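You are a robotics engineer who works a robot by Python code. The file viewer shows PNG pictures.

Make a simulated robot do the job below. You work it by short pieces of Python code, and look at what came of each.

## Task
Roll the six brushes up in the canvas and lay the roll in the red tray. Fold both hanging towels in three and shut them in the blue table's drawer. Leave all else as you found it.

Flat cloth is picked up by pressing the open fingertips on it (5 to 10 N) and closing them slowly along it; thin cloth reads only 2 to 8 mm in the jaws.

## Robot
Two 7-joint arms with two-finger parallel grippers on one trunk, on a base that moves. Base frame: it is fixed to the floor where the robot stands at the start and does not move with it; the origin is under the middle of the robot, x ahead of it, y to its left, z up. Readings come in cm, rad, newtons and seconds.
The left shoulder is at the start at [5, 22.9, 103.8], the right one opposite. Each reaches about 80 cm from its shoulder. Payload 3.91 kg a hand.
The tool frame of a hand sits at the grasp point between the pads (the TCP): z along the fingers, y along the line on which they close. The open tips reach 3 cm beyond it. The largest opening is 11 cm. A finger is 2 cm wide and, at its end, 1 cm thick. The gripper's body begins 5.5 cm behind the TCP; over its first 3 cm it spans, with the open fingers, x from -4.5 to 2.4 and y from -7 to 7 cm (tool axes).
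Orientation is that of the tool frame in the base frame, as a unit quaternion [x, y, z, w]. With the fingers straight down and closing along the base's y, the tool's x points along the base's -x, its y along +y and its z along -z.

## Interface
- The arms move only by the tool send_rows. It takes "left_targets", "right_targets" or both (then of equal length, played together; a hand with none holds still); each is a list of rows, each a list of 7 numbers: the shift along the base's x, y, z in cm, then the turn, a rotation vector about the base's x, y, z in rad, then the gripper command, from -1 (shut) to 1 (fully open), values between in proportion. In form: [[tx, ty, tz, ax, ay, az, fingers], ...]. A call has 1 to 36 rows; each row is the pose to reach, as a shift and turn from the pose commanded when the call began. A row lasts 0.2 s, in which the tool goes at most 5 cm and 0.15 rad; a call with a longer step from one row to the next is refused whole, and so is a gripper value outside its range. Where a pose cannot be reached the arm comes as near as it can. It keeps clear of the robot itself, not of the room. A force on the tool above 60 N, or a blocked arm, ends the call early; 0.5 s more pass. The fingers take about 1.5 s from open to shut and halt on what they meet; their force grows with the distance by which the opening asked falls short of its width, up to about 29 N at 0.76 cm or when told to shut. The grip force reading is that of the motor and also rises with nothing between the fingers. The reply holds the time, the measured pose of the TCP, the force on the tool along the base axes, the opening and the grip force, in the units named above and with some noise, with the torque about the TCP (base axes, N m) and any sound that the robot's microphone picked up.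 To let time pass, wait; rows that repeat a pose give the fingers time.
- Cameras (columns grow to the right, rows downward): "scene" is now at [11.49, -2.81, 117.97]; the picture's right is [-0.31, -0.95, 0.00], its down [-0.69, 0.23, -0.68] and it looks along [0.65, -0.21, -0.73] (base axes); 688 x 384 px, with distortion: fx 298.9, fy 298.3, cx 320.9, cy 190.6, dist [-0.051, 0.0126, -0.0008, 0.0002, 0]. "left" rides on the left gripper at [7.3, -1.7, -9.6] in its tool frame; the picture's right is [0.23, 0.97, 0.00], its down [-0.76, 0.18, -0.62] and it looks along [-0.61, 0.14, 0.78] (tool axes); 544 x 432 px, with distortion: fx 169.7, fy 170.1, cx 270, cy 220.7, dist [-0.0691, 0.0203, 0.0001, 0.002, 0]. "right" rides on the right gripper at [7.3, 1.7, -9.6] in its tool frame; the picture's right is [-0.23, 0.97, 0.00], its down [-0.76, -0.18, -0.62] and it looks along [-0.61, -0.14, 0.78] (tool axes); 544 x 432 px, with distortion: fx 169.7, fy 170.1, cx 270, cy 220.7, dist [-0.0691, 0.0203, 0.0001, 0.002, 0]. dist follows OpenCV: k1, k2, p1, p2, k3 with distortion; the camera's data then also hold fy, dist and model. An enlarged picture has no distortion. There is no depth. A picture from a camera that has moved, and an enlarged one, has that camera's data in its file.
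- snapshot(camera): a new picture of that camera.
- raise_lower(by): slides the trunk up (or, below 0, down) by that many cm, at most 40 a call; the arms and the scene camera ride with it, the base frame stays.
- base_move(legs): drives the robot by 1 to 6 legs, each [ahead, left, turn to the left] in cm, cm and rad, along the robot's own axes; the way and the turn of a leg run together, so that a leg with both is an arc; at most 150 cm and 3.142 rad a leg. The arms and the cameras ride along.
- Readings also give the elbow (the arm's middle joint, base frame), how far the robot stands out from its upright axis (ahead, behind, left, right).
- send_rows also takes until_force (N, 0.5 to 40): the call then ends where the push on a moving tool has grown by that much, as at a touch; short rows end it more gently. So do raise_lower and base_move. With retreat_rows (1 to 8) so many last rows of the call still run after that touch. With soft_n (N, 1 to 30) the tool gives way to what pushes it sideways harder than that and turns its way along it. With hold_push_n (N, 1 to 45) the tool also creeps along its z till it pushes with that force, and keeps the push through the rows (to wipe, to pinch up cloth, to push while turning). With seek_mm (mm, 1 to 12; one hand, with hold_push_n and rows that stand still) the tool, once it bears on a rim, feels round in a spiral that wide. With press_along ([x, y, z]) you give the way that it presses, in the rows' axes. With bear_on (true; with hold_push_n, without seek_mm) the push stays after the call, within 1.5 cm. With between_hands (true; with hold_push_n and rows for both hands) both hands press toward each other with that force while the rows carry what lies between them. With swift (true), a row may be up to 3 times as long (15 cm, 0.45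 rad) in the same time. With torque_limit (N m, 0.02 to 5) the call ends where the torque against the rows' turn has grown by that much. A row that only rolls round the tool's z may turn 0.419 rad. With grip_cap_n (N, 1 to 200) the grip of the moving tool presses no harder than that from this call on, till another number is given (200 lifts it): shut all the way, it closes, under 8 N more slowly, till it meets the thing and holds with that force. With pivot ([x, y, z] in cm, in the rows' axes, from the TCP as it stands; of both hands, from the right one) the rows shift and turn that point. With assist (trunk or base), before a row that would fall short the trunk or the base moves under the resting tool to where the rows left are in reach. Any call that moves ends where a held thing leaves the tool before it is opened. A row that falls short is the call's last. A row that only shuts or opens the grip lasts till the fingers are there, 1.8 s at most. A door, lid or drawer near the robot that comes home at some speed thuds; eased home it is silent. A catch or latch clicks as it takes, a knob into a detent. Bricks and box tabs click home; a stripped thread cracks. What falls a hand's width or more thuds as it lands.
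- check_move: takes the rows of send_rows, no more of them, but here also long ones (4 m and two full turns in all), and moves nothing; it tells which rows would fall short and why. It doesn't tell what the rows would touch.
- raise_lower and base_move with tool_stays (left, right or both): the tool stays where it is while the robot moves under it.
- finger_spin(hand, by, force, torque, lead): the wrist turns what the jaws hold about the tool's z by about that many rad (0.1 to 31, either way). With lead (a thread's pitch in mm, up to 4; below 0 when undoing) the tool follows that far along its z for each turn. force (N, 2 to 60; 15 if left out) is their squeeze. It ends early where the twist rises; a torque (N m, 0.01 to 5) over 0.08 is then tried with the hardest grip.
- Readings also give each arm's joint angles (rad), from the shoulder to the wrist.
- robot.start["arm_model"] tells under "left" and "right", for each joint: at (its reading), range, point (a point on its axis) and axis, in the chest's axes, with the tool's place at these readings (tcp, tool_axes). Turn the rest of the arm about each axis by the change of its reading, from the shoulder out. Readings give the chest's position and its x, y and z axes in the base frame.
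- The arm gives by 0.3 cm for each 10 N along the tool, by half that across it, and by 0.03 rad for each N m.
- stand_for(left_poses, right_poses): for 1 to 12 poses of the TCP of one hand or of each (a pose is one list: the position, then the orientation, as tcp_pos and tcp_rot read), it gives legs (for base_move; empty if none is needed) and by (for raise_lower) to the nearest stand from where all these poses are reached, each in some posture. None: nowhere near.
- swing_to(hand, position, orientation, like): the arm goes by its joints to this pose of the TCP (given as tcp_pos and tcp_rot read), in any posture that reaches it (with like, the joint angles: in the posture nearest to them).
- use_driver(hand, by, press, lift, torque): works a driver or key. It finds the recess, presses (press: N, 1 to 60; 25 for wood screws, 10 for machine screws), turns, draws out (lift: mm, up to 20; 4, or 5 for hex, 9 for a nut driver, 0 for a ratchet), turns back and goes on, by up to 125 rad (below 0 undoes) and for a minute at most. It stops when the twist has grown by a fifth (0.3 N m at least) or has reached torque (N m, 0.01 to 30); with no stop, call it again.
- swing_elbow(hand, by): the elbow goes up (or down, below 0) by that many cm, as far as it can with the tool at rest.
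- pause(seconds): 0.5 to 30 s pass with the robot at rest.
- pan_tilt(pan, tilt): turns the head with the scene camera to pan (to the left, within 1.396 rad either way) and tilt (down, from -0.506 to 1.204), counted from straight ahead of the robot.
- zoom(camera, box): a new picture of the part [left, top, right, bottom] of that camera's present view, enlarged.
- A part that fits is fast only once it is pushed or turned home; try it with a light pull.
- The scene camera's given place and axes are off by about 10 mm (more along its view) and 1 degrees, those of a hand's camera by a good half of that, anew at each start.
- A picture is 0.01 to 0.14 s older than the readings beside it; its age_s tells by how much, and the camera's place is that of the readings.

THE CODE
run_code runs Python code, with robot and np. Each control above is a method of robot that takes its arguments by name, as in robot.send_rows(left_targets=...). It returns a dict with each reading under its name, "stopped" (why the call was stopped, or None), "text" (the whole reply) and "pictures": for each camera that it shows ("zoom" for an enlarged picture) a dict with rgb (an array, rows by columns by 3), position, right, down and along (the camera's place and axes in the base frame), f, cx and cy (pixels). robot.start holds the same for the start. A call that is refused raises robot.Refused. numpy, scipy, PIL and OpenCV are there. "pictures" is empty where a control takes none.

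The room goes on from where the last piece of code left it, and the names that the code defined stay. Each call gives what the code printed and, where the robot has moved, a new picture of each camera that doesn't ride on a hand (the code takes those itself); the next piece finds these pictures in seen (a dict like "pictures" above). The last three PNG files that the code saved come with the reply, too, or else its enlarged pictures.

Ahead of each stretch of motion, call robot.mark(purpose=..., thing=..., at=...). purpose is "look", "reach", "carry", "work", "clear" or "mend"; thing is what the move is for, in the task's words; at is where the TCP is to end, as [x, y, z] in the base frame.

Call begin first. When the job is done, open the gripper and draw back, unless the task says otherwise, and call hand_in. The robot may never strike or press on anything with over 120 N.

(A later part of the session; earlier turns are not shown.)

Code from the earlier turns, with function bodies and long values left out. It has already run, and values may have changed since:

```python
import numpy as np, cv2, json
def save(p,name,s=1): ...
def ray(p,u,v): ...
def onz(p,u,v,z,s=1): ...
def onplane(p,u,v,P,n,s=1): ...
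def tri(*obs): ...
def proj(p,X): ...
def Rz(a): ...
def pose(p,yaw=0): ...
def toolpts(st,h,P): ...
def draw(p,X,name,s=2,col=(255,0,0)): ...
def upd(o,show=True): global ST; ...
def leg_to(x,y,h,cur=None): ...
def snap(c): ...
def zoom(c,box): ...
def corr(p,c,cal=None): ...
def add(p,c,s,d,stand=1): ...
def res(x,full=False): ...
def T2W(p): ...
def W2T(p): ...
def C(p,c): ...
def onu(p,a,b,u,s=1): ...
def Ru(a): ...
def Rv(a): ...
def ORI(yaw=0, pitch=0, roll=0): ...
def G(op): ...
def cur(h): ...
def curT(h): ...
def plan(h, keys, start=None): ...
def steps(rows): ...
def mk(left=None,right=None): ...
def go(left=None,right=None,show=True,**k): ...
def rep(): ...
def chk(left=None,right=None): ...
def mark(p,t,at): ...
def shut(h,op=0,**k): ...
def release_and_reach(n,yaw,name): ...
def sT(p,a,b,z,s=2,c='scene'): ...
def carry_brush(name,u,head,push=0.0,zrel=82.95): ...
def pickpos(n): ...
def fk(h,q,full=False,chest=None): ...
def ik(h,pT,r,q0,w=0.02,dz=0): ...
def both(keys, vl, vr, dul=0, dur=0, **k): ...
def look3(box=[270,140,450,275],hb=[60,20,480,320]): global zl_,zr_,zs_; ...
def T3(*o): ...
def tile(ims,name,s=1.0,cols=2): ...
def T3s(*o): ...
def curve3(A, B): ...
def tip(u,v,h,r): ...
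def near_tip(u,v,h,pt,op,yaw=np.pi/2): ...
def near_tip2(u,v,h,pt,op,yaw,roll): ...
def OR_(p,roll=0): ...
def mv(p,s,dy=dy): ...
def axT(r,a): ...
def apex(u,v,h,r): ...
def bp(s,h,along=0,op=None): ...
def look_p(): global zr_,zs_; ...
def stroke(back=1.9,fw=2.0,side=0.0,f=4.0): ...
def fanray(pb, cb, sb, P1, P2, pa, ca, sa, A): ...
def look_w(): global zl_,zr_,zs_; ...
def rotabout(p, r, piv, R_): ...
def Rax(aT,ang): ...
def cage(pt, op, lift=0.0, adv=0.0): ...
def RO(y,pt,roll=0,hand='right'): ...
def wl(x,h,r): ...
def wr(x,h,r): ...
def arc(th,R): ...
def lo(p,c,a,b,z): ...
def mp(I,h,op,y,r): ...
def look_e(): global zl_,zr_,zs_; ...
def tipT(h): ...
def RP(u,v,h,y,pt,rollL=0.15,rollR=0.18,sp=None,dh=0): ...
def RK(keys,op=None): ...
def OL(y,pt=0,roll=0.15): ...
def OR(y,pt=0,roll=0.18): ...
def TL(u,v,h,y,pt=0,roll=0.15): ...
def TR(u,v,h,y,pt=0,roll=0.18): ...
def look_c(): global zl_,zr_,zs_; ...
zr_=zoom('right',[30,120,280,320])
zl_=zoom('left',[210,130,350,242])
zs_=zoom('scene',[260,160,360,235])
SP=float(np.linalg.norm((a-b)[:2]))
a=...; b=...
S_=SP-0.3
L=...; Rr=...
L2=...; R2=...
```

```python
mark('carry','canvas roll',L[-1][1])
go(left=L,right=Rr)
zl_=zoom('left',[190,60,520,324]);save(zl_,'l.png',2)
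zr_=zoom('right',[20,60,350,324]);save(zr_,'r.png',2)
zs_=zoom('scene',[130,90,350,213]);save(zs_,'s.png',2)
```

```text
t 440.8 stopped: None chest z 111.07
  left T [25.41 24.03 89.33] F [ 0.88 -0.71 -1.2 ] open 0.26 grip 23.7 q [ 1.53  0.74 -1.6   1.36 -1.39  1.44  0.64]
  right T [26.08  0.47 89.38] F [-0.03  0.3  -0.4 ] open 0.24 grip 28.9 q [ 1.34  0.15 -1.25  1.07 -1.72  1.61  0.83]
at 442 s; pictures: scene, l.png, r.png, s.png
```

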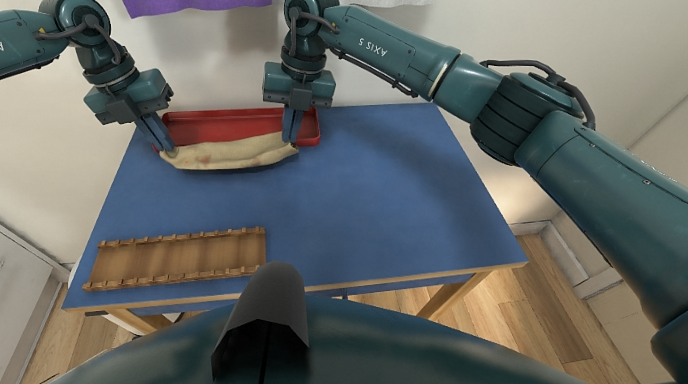

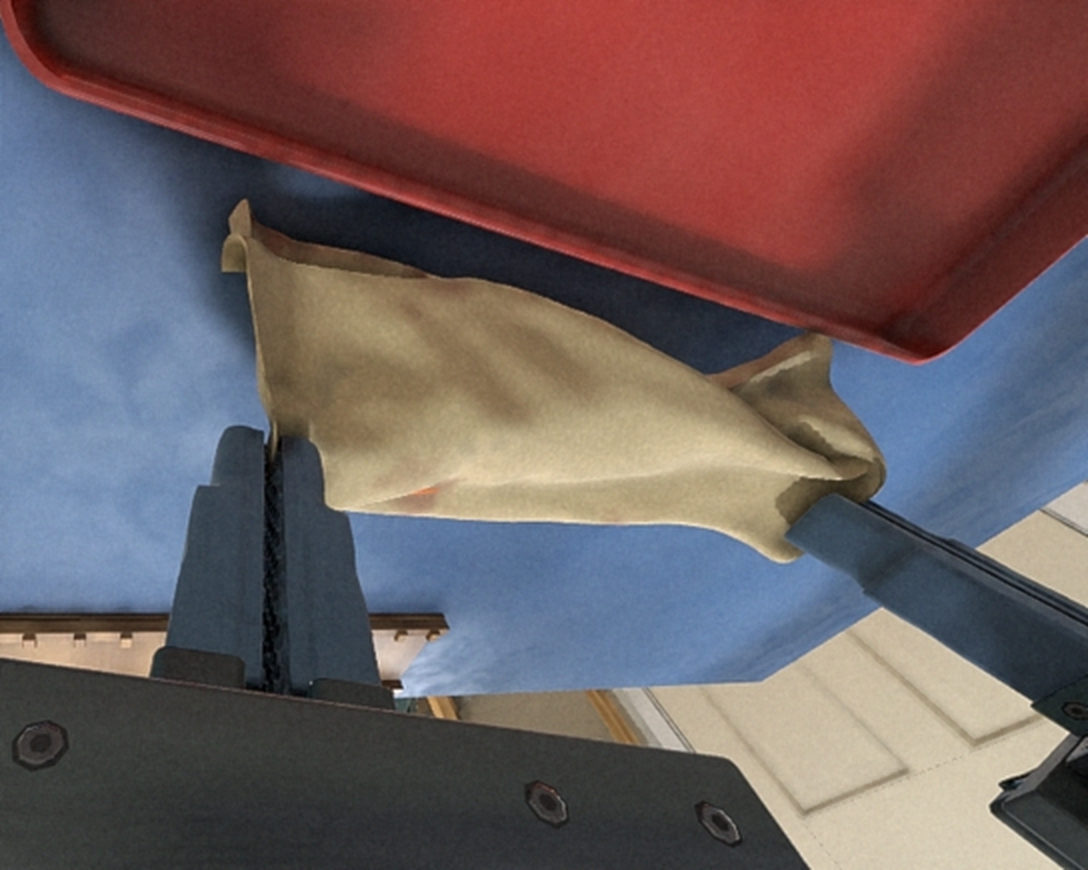

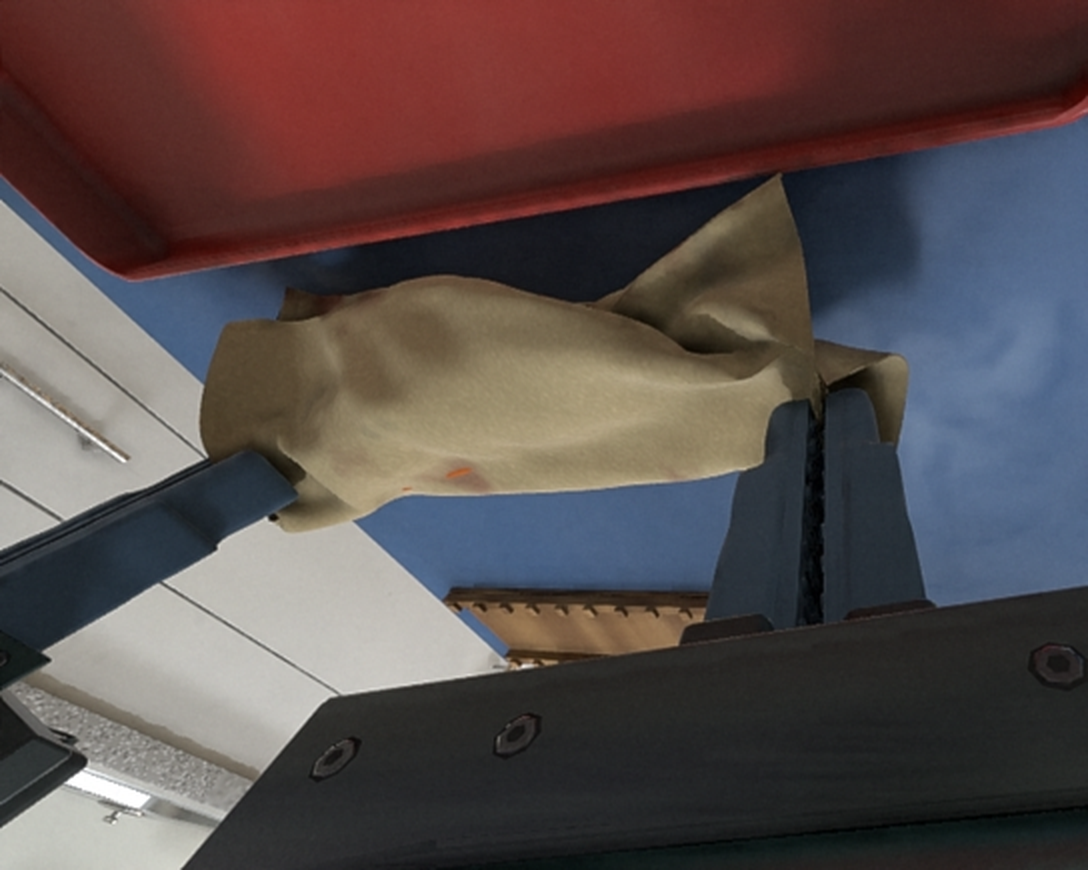

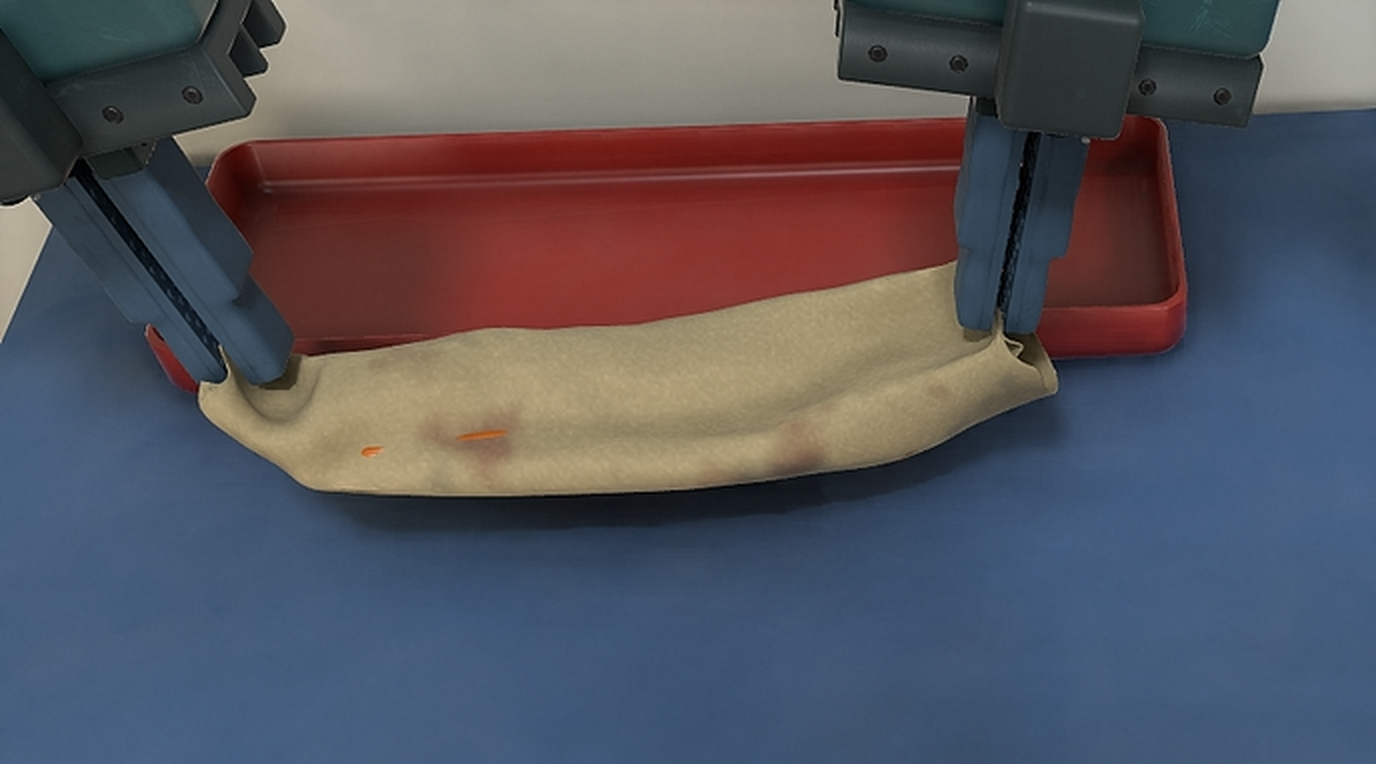

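```python
print('tail R corner',T3((zr_,'right',779,174),(zl_,'left',810,334)))
print('tail L corner',T3((zr_,'right',288,289),(zl_,'left',245,198)))
print('speck',T3((zr_,'right',458,473),(zs_,'scene',482,436)),T3((zl_,'left',426,491),(zs_,'scene',482,436)))
print('tip speck',T3((zr_,'right',406,489),(zs_,'scene',371,452)))
print('rim corner R',T3((zl_,'left',925,362),(zs_,'scene',1172,303)),T3((zl_,'left',925,362),(zr_,'right',1080,108)))
print('rim corner L',T3((zl_,'left',55,88),(zr_,'right',130,279)))
for a,b in[(315,490),(500,496),(700,488),(900,460)]:
    print([sT(zs_,a,b,z) for z in(82,83,84)])
for a,b in[(350,512),(500,520),(690,525)]:
    print('L',[sT(zl_,a,b,z,c='left') for z in(82,83,84,85)])
for a,b in[(400,494),(520,493),(700,480)]:
    print('R',[sT(zr_,a,b,z,c='right') for z in(82,83,84,85)])
```

```text
tail R corner (array([30.37,  2.33, 81.62]), 0.16)
tail L corner (array([29.65, 23.83, 79.68]), 0.11)
speck (array([23.62, 17.06, 84.29]), 0.32) (array([23.49, 17.04, 84.85]), 0.13)
tip speck (array([23.06, 20.18, 84.41]), 0.35)
rim corner R (array([30.46, -4.43, 82.04]), 0.21) (array([30.45, -4.83, 81.62]), 0.16)
rim corner L (array([31.16, 28.8 , 81.07]), 0.17)
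[array([24.39, 23.11, 82.  ]), array([23.4 , 22.59, 83.  ]), array([22.41, 22.08, 84.  ])]
[array([23.61, 17.39, 82.  ]), array([22.64, 17.01, 83.  ]), array([21.67, 16.63, 84.  ])]
[array([23.38, 11.23, 82.  ]), array([22.42, 11.  , 83.  ]), array([21.45, 10.76, 84.  ])]
[array([24.04,  4.97, 82.  ]), array([23.06,  4.88, 83.  ]), array([22.08,  4.8 , 84.  ])]
L [array([19.92, 17.47, 82.  ]), array([20.77, 18.09, 83.  ]), array([21.62, 18.72, 84.  ]), array([22.48, 19.35, 85.  ])]
L [array([20.17, 10.1 , 82.  ]), array([21.01, 11.21, 83.  ]), array([21.85, 12.32, 84.  ]), array([22.68, 13.43, 85.  ])]
L [array([20.9 , -1.03, 82.  ]), array([21.69,  0.8 , 83.  ]), array([22.48,  2.63, 84.  ]), array([23.27,  4.47, 85.  ])]
R [array([20.99, 24.27, 82.  ]), array([21.77, 22.55, 83.  ]), array([22.55, 20.83, 84.  ]), array([23.33, 19.11, 85.  ])]
R [array([20.71, 17.35, 82.  ]), array([21.51, 16.08, 83.  ]), array([22.31, 14.81, 84.  ]), array([23.11, 13.54, 85.  ])]
R [array([20.96,  8.22, 82.  ]), array([21.74,  7.55, 83.  ]), array([22.52,  6.87, 84.  ]), array([23.3 ,  6.19, 85.  ])]
at 442 s; pictures: none, as the robot has not moved
```

```python
L,Rr=RK([(2,26.0,12.3,5.7,0.027,-0.1,0.2,0.2,S_,0.1),(3,28.5,12.3,5.9,0.027,-0.08,0.2,0.2,S_,0.1),(3,31.0,12.3,6.6,0.027,0.02,0.2,0.2,S_,0)],op=0)
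mark('carry','canvas roll',L[-1][1])
go(left=L,right=Rr)
zl_=zoom('left',[190,60,520,324]);save(zl_,'l.png',2)
zr_=zoom('right',[20,60,350,324]);save(zr_,'r.png',2)
zs_=zoom('scene',[130,80,350,203]);save(zs_,'s.png',2)
```

```text
t 443.9 stopped: None chest z 111.07
  left T [30.67 24.24 89.43] F [ 1.  -0.9 -1. ] open 0.26 grip 23.5 q [ 1.52  0.64 -1.59  1.14 -1.42  1.4   0.54]
  right T [31.22  0.42 89.52] F [-0.15  0.49 -0.6 ] open 0.24 grip 28.9 q [ 1.39  0.05 -1.26  0.81 -1.76  1.52  0.66]
at 445 s; pictures: scene, l.png, r.png, s.png
```

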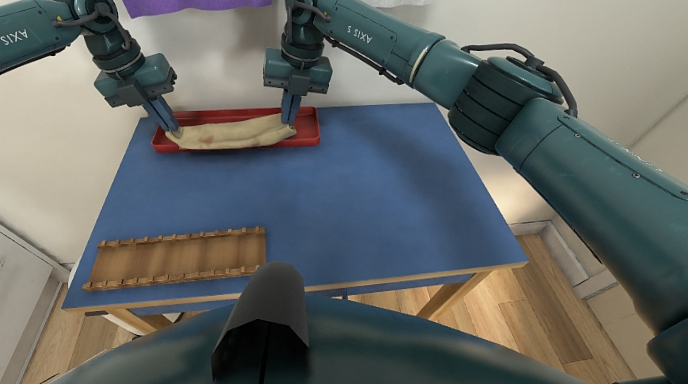

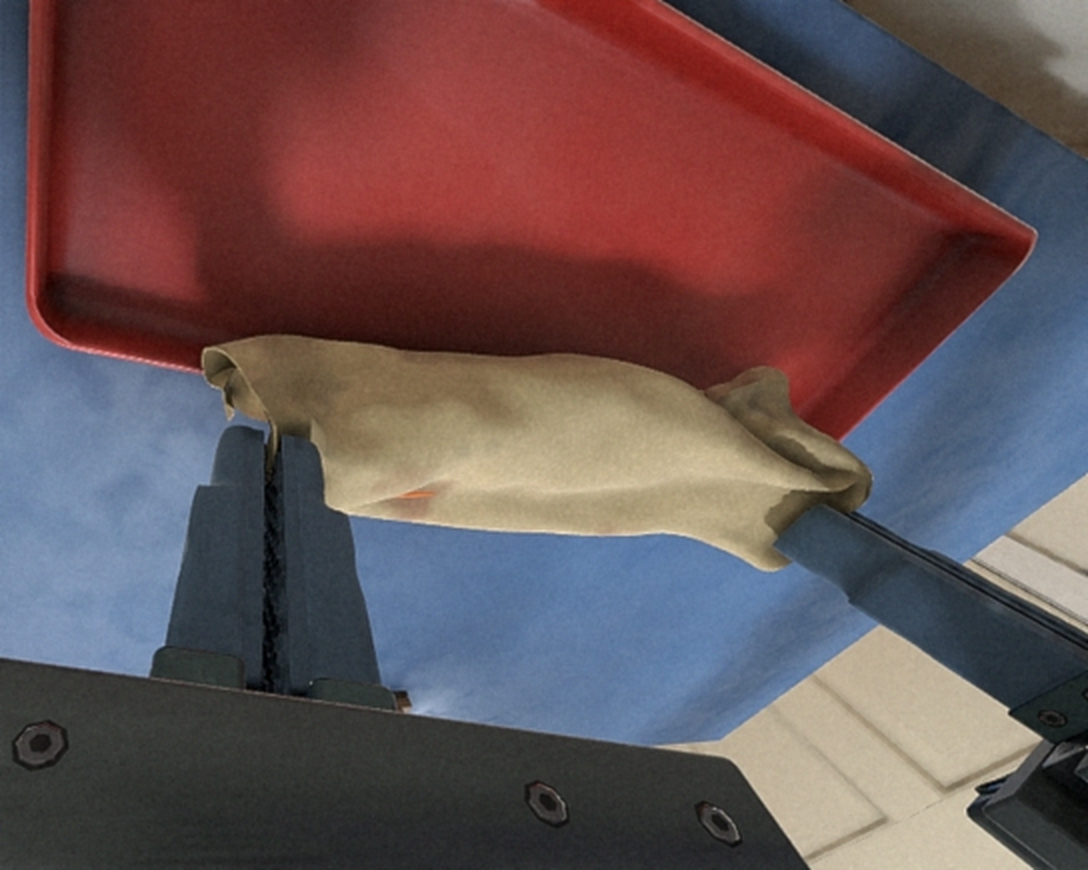

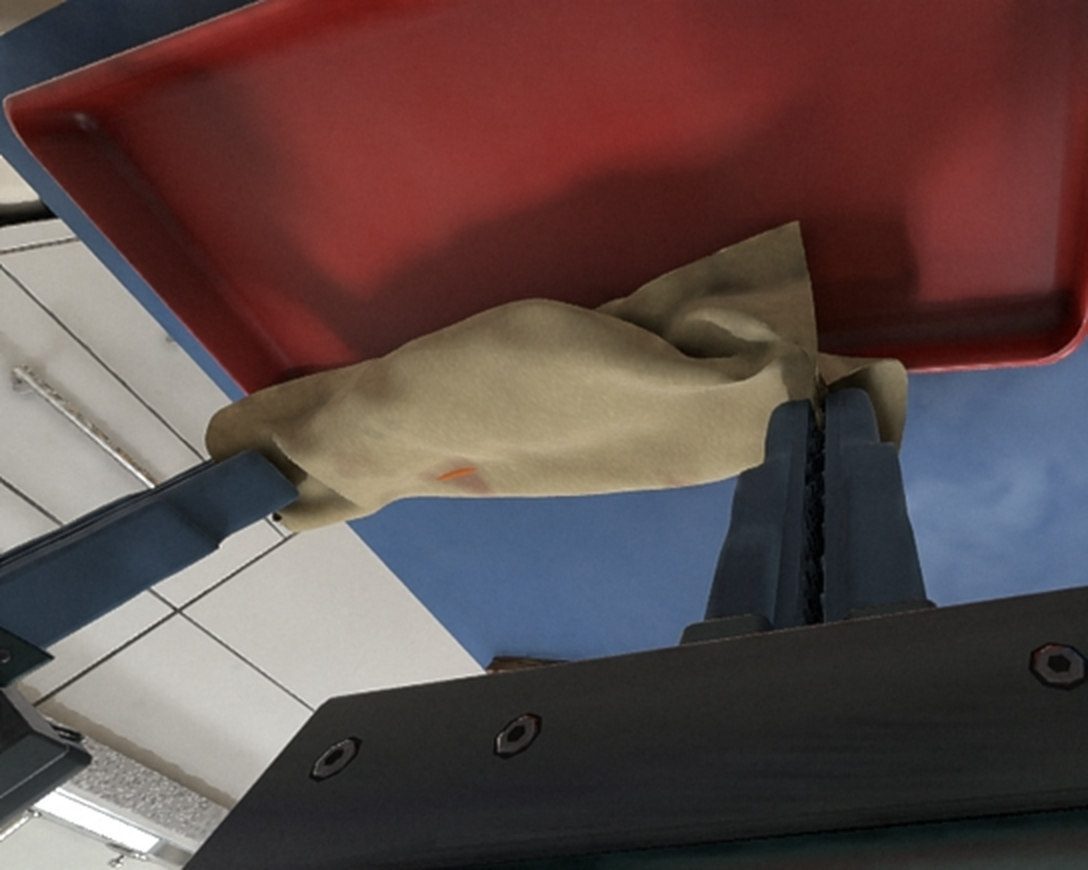

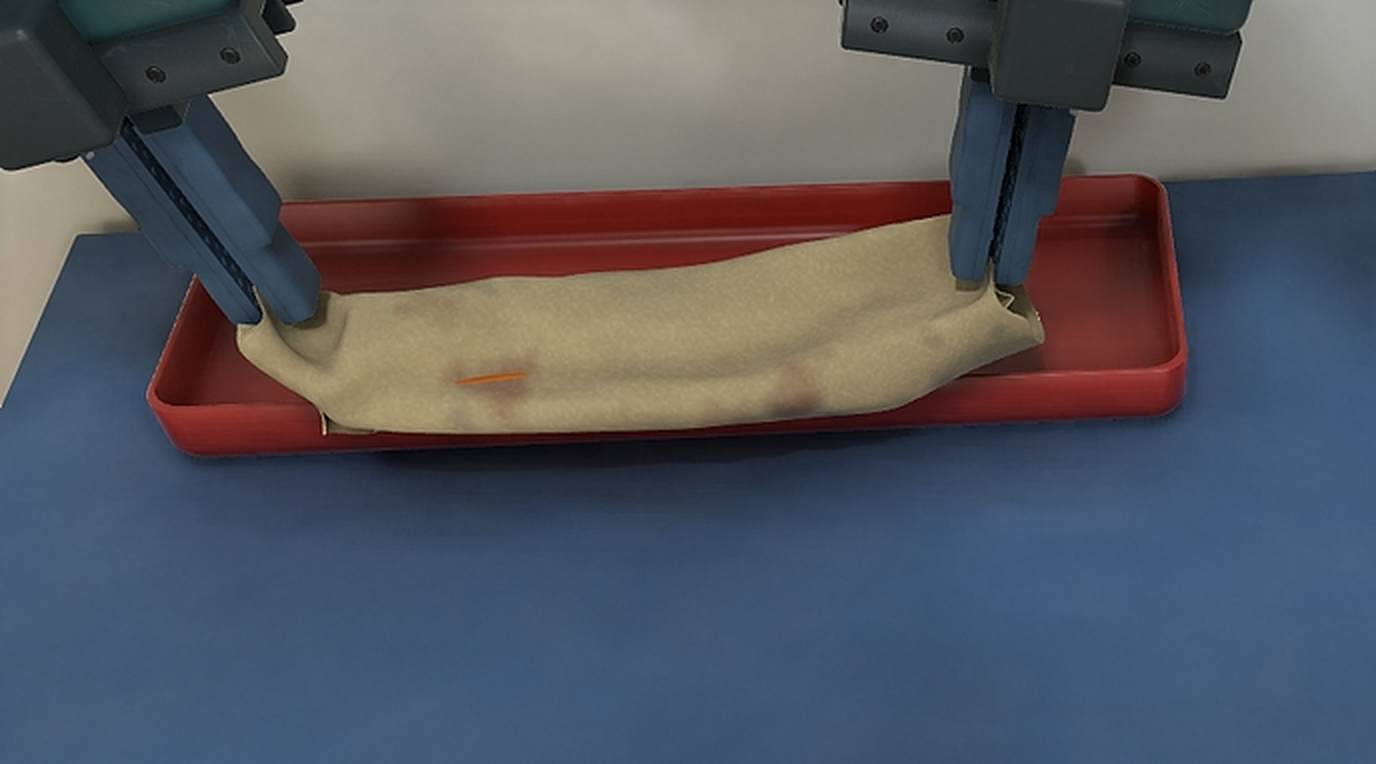

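```python
L,Rr=RK([(3,33.2,12.3,6.6,0.027,0.14,0.2,0.2,S_,0),(3,35.0,12.3,6.1,0.027,0.25,0.2,0.2,S_,0),(3,35.9,12.3,4.4,0.027,0.3,0.2,0.2,S_,0)],op=0)
chk(left=L,right=Rr)
mark('carry','canvas roll',L[-1][1])
go(left=L,right=Rr)
zl_=zoom('left',[190,60,520,324]);save(zl_,'l.png',2)
zr_=zoom('right',[20,60,350,324]);save(zr_,'r.png',2)
zs_=zoom('scene',[130,80,350,203]);save(zs_,'s.png',2)
```

```text
left_targets 9 (np.float64(0.83), np.float64(0.041))
right_targets 9 (np.float64(0.83), np.float64(0.041))
every row is in reach
t 447.1 stopped: None chest z 111.07
  left T [34.68 24.12 87.14] F [ 0.43 -0.25 -1.6 ] open 0.26 grip 23.8 q [ 1.47  0.66 -1.61  1.21 -1.62  1.1   0.64]
  right T [35.4   0.37 87.05] F [ 0.06  0.41 -0.1 ] open 0.24 grip 29.1 q [ 1.35  0.09 -1.33  0.88 -1.94  1.24  0.75]
at 447 s; pictures: scene, l.png, r.png, s.png
```

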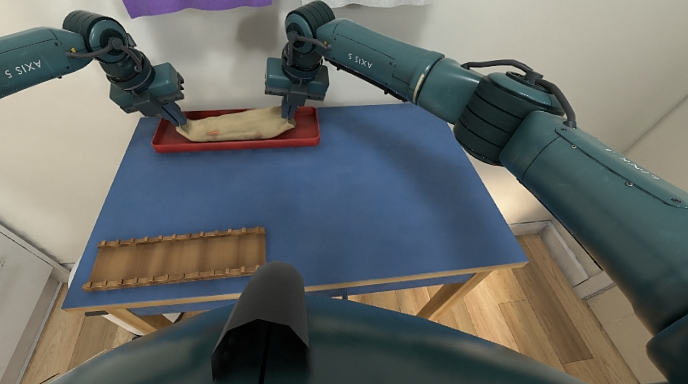

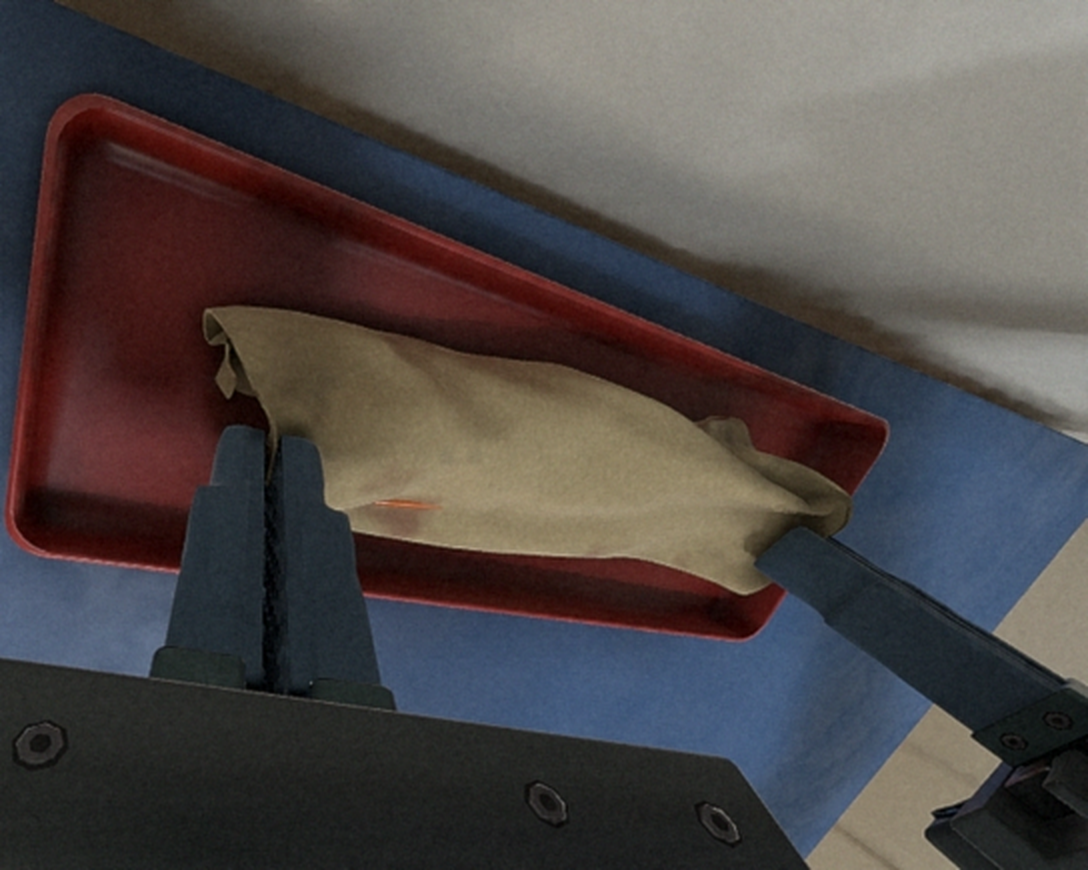

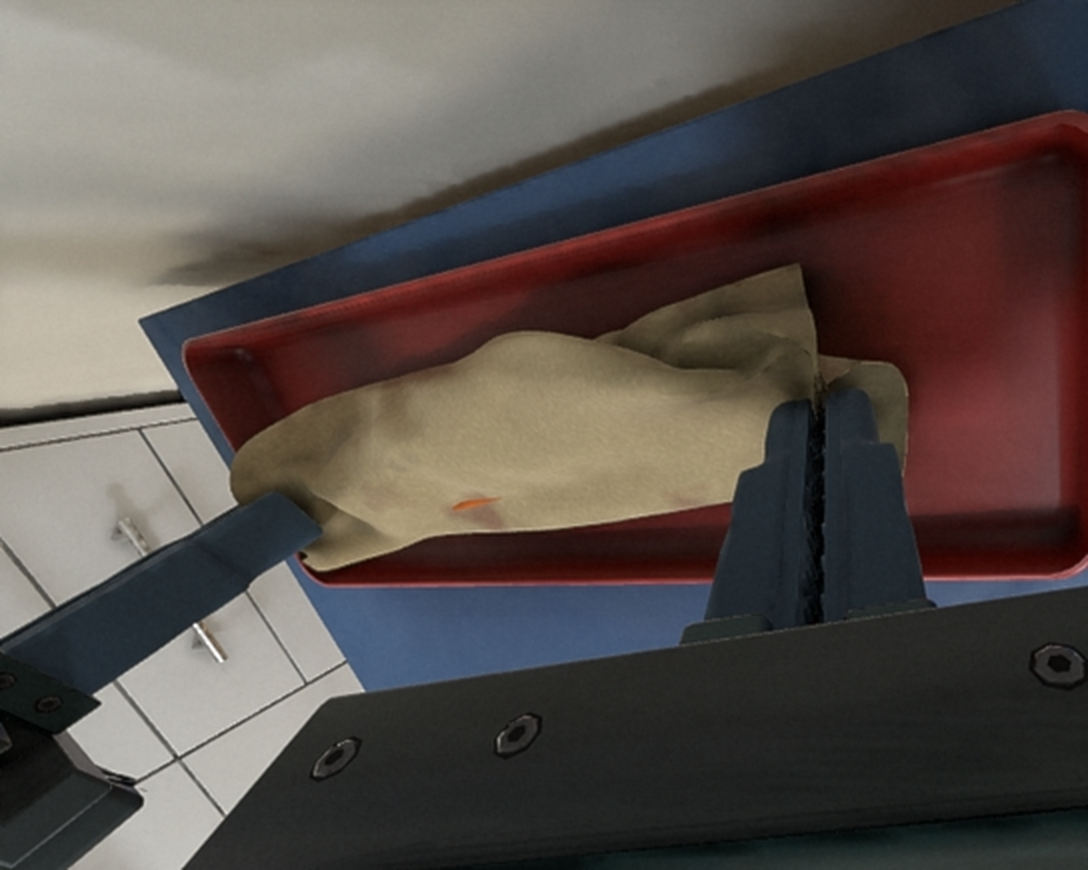

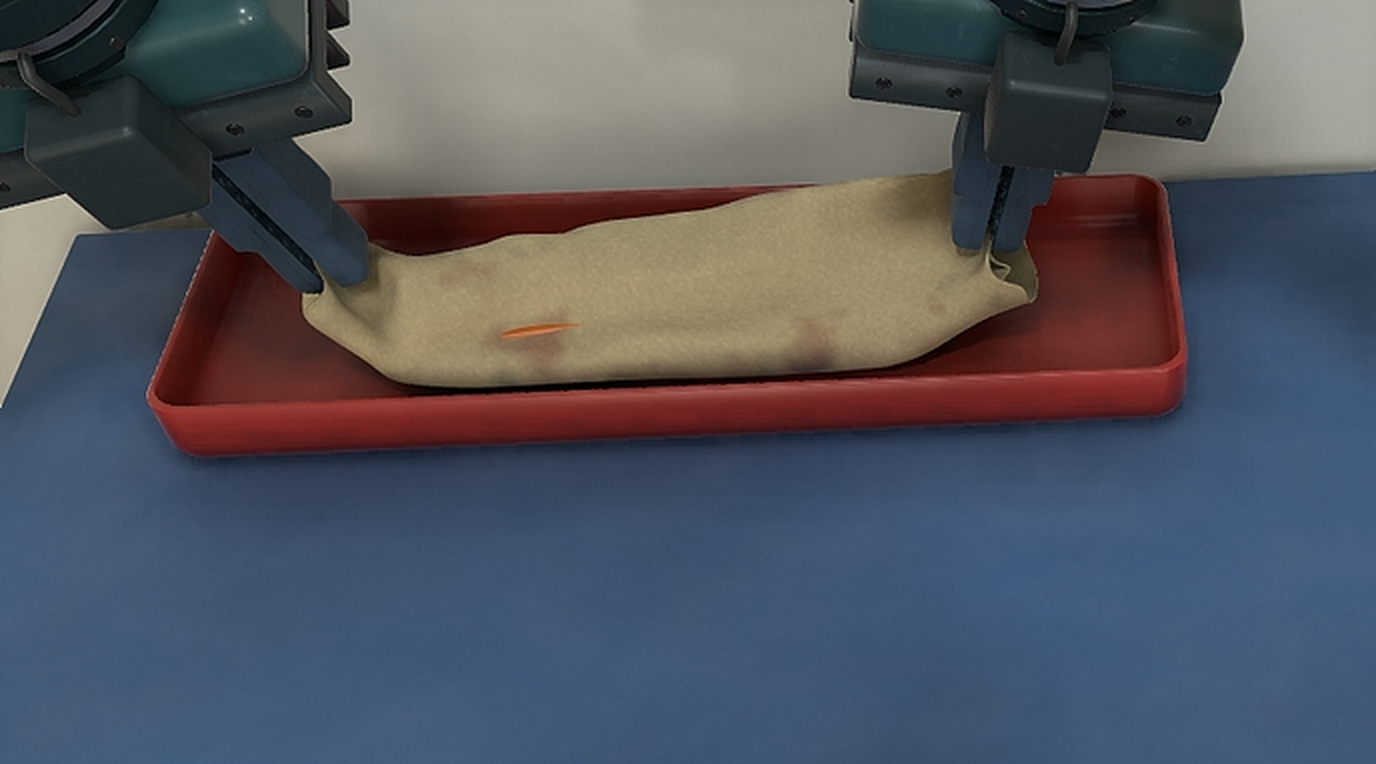

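```python
L,Rr=RK([(2,36.5,12.3,5.0,0.027,0.3,0.2,0.2,S_,0),(4,38.6,12.3,4.9,0.027,0.33,0.2,0.2,S_,0)],op=0)
chk(left=L,right=Rr)
mark('carry','canvas roll',L[-1][1])
go(left=L,right=Rr)
zl_=zoom('left',[190,100,470,324]);save(zl_,'l.png',2)
zr_=zoom('right',[70,100,350,324]);save(zr_,'r.png',2)
zs_=zoom('scene',[140,80,340,180]);save(zs_,'s.png',2)
```

```text
left_targets 6 (np.float64(0.67), np.float64(0.008))
right_targets 6 (np.float64(0.67), np.float64(0.008))
every row is in reach
t 448.9 stopped: None chest z 111.07
  left T [37.31 24.11 87.6 ] F [ 0.26 -0.57 -1.6 ] open 0.26 grip 23.5 q [ 1.47  0.59 -1.59  1.07 -1.61  1.08  0.56]
  right T [37.9   0.49 87.61] F [ 0.08  0.21 -0.6 ] open 0.24 grip 29.1 q [ 1.38  0.01 -1.31  0.69 -1.93  1.2   0.65]
at 449 s; pictures: scene, l.png, r.png, s.png
```

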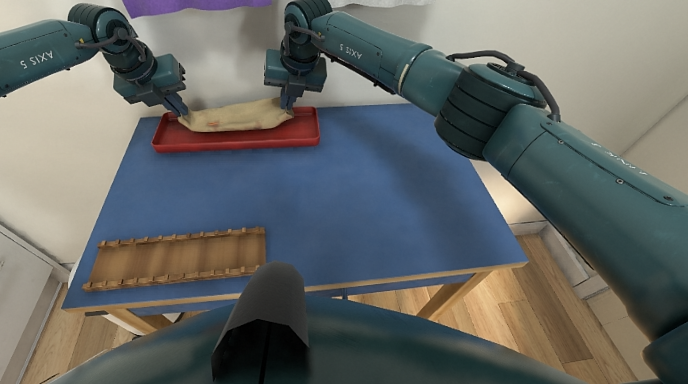

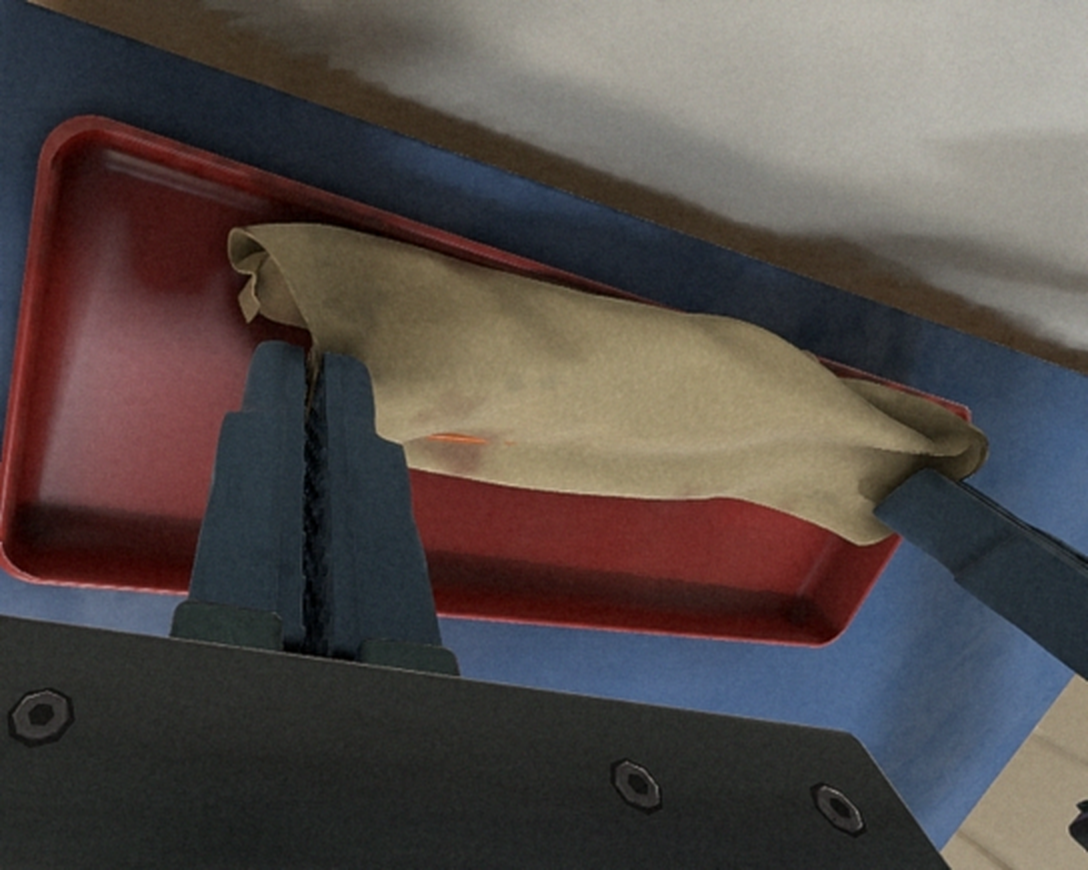

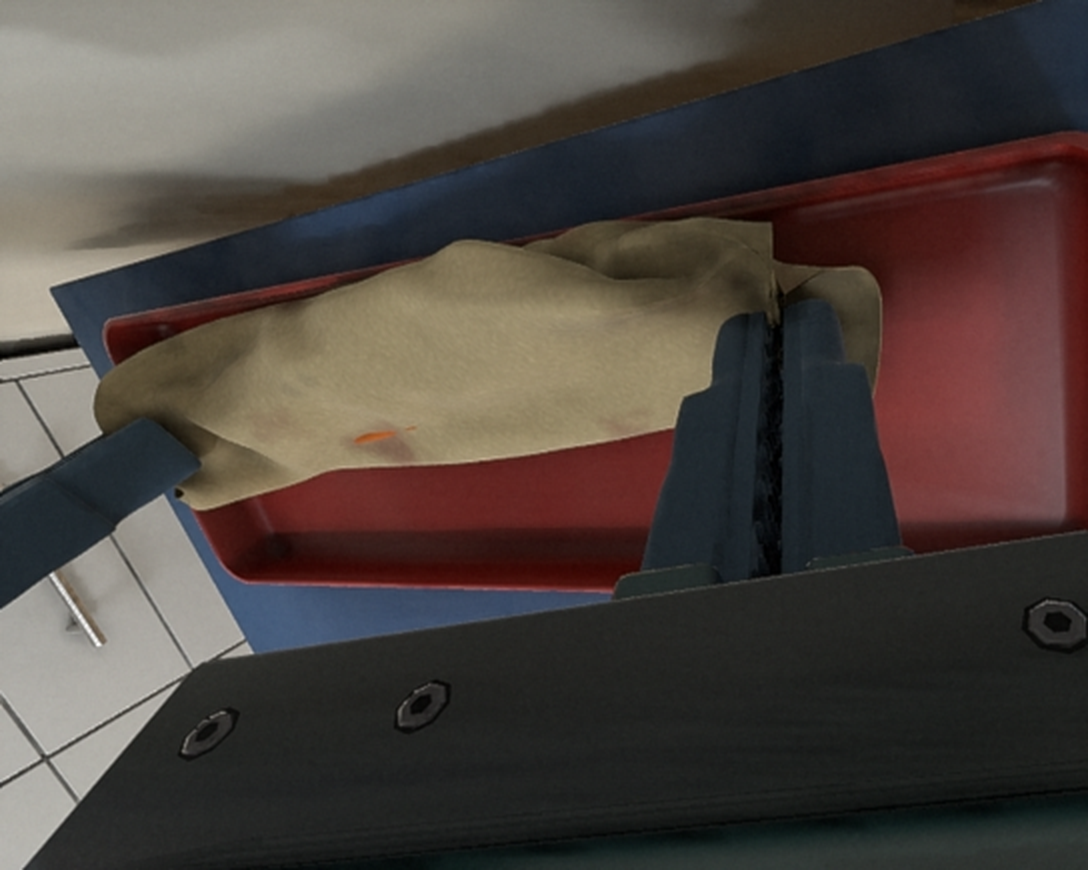

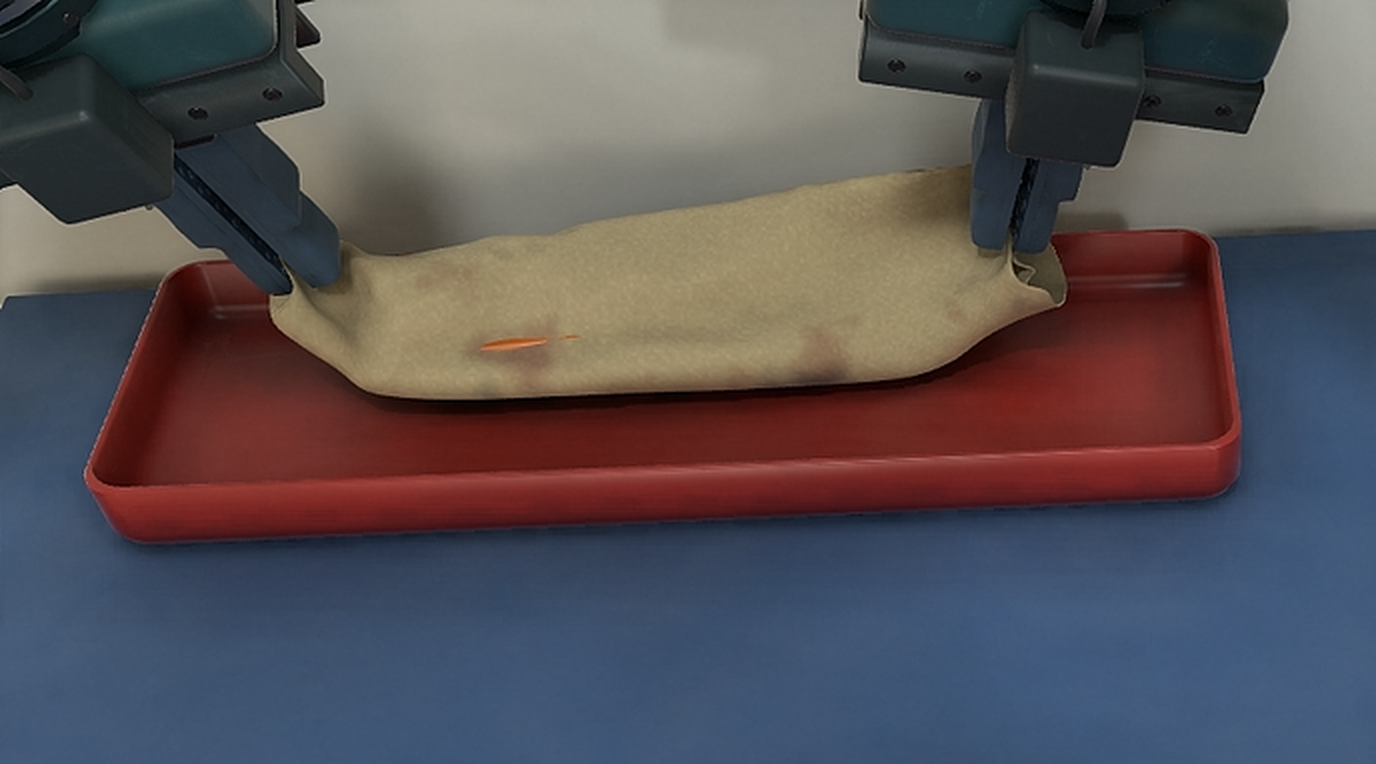

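```python
L,Rr=RK([(2,38.4,12.3,3.9,0.027,0.33,0.2,0.2,S_+0.1,0),(4,38.7,12.3,1.8,0.027,0.31,0.2,0.2,S_+0.3,0)],op=0)
mark('carry','canvas roll',L[-1][1])
go(left=L,right=Rr)
zl_=zoom('left',[190,100,470,324]);save(zl_,'l.png',2)
zr_=zoom('right',[70,100,350,324]);save(zr_,'r.png',2)
zs_=zoom('scene',[140,80,340,180]);save(zs_,'s.png',2)
```

```text
t 450.6 stopped: None chest z 111.07
  left T [37.47 24.25 84.5 ] F [ 0.15 -0.49 -1.1 ] open 0.26 grip 23.8 q [ 1.42  0.56 -1.59  1.   -1.61  1.05  0.52]
  right T [38.1   0.31 84.55] F [ 0.09  0.11 -0.3 ] open 0.24 grip 28.9 q [ 1.34 -0.04 -1.31  0.58 -1.91  1.15  0.57]
at 451 s; pictures: scene, l.png, r.png, s.png
```

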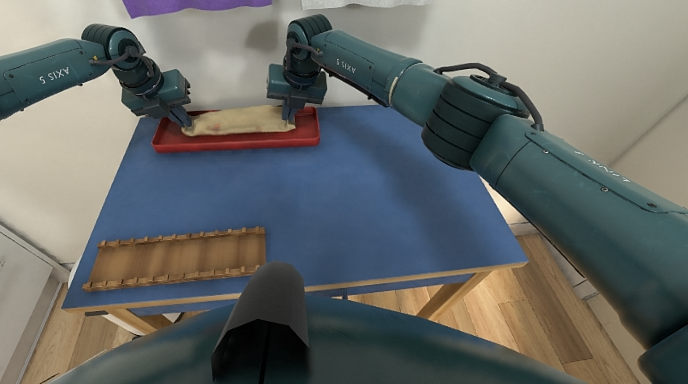

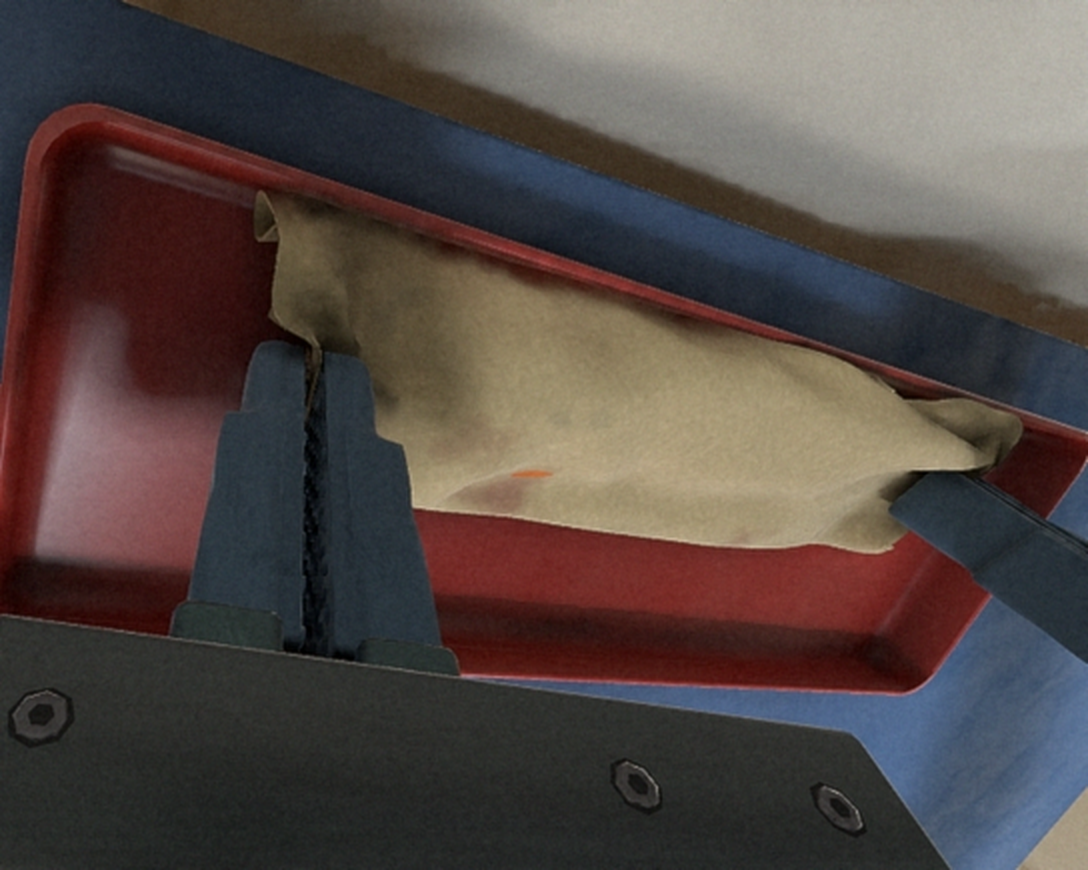

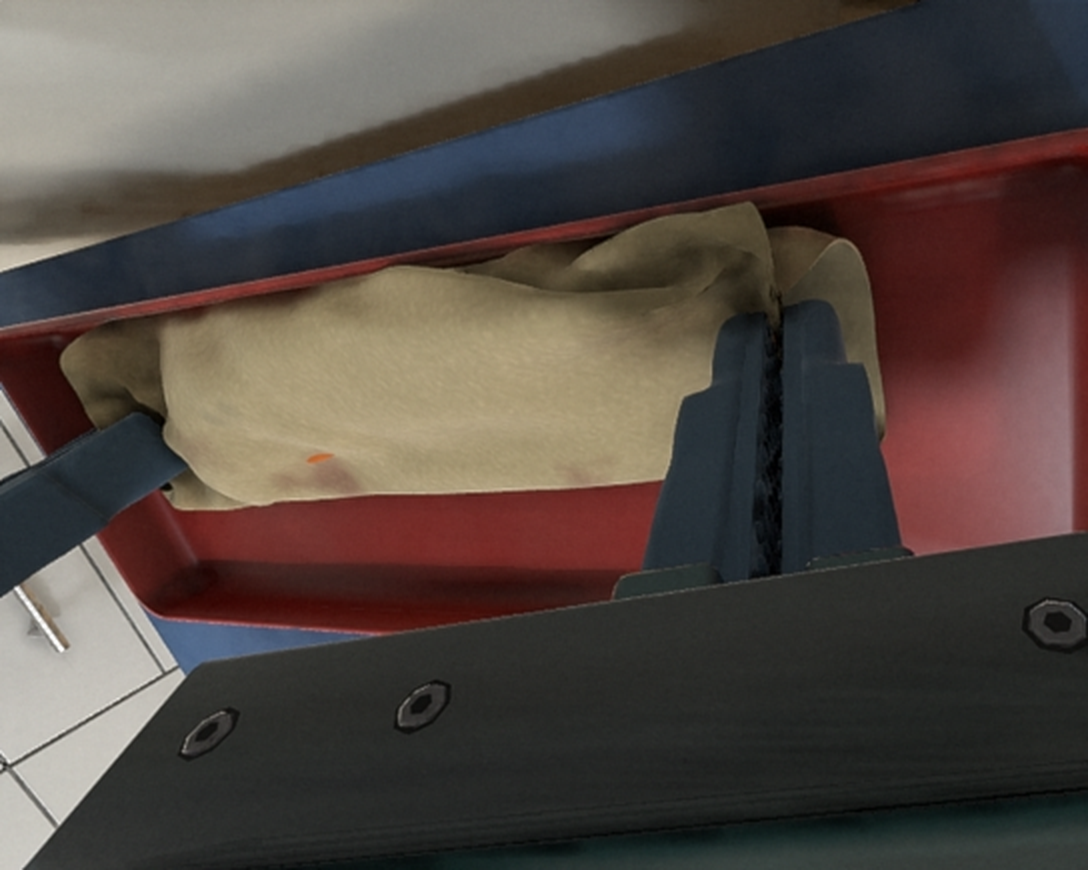

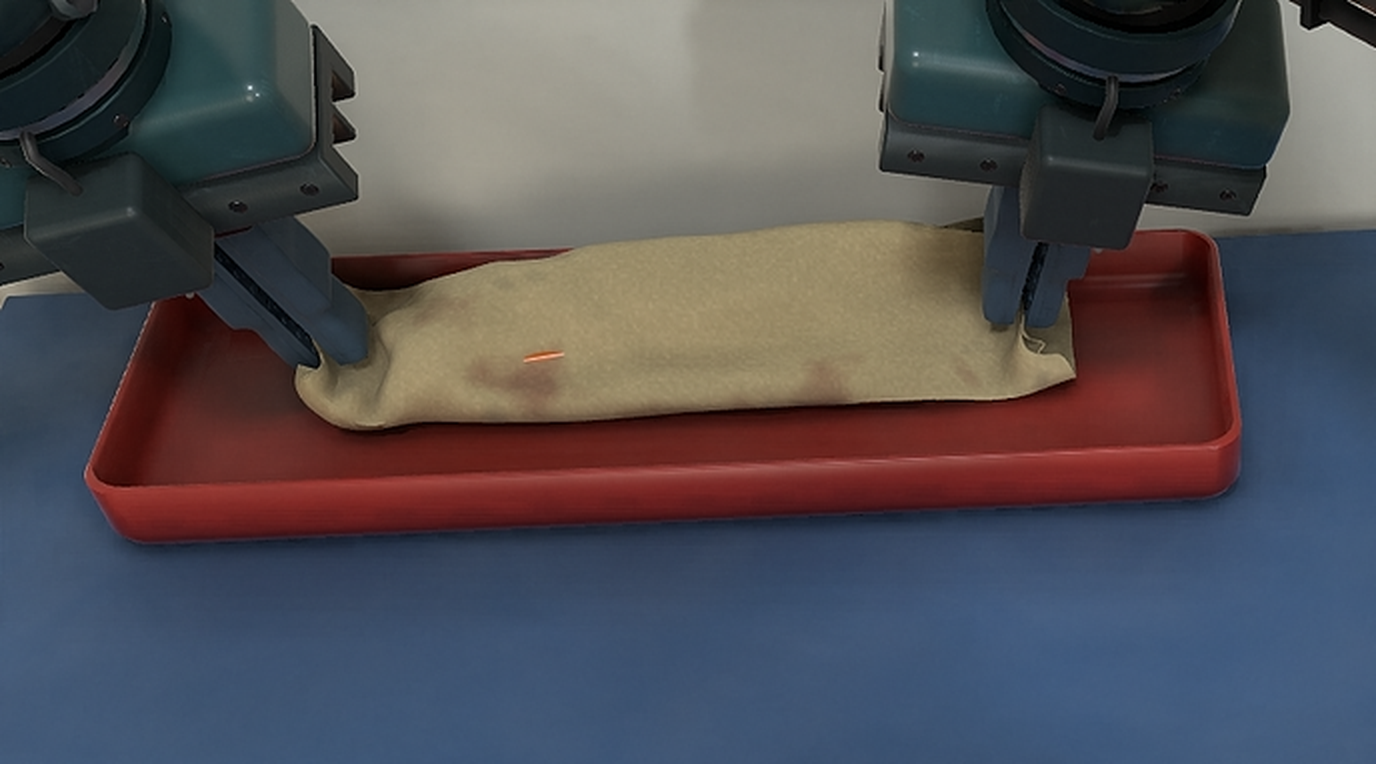

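```python
def RK2(keys):
    L=[];Rr=[]
    for n,op,*a in keys:
        l,r=RP(*a);L.append((n,*l,op));Rr.append((n,*r,op))
    return L,Rr
L,Rr=RK2([(1,1.6,38.7,12.3,1.7,0.027,0.31,0.2,0.2,S_+0.9,0),(2,1.6,38.7,12.3,1.8,0.027,0.31,0.2,0.2,S_+2.0,0),(3,1.8,38.0,12.3,4.5,0.027,0.34,0.2,0.2,S_+4.5,0),(4,2.5,32.5,12.3,8.5,0.027,0.5,0.2,0.2,S_+6,0)])
chk(left=L,right=Rr)
mark('clear','canvas roll',L[-1][1])
go(left=L,right=Rr)
zl_=zoom('left',[190,40,470,264]);save(zl_,'l.png',2)
zr_=zoom('right',[70,40,350,264]);save(zr_,'r.png',2)
zs_=zoom('scene',[140,80,340,180]);save(zs_,'s.png',2)
```

```text
left_targets 10 (np.float64(2.39), np.float64(0.04))
right_targets 10 (np.float64(2.38), np.float64(0.04))
every row is in reach
t 453.1 stopped: None chest z 111.08
  left T [30.62 27.12 90.97] F [ 0.4   0.04 -1.4 ] open 2.46 grip 0.0 q [ 1.54  0.93 -1.64  1.62 -1.83  0.98  0.87]
  right T [31.45 -2.52 90.94] F [-0.04  0.4  -0.2 ] open 2.48 grip 0.0 q [ 1.35  0.36 -1.36  1.42 -2.12  1.24  1.07]
at 453 s; pictures: scene, l.png, r.png, s.png
```

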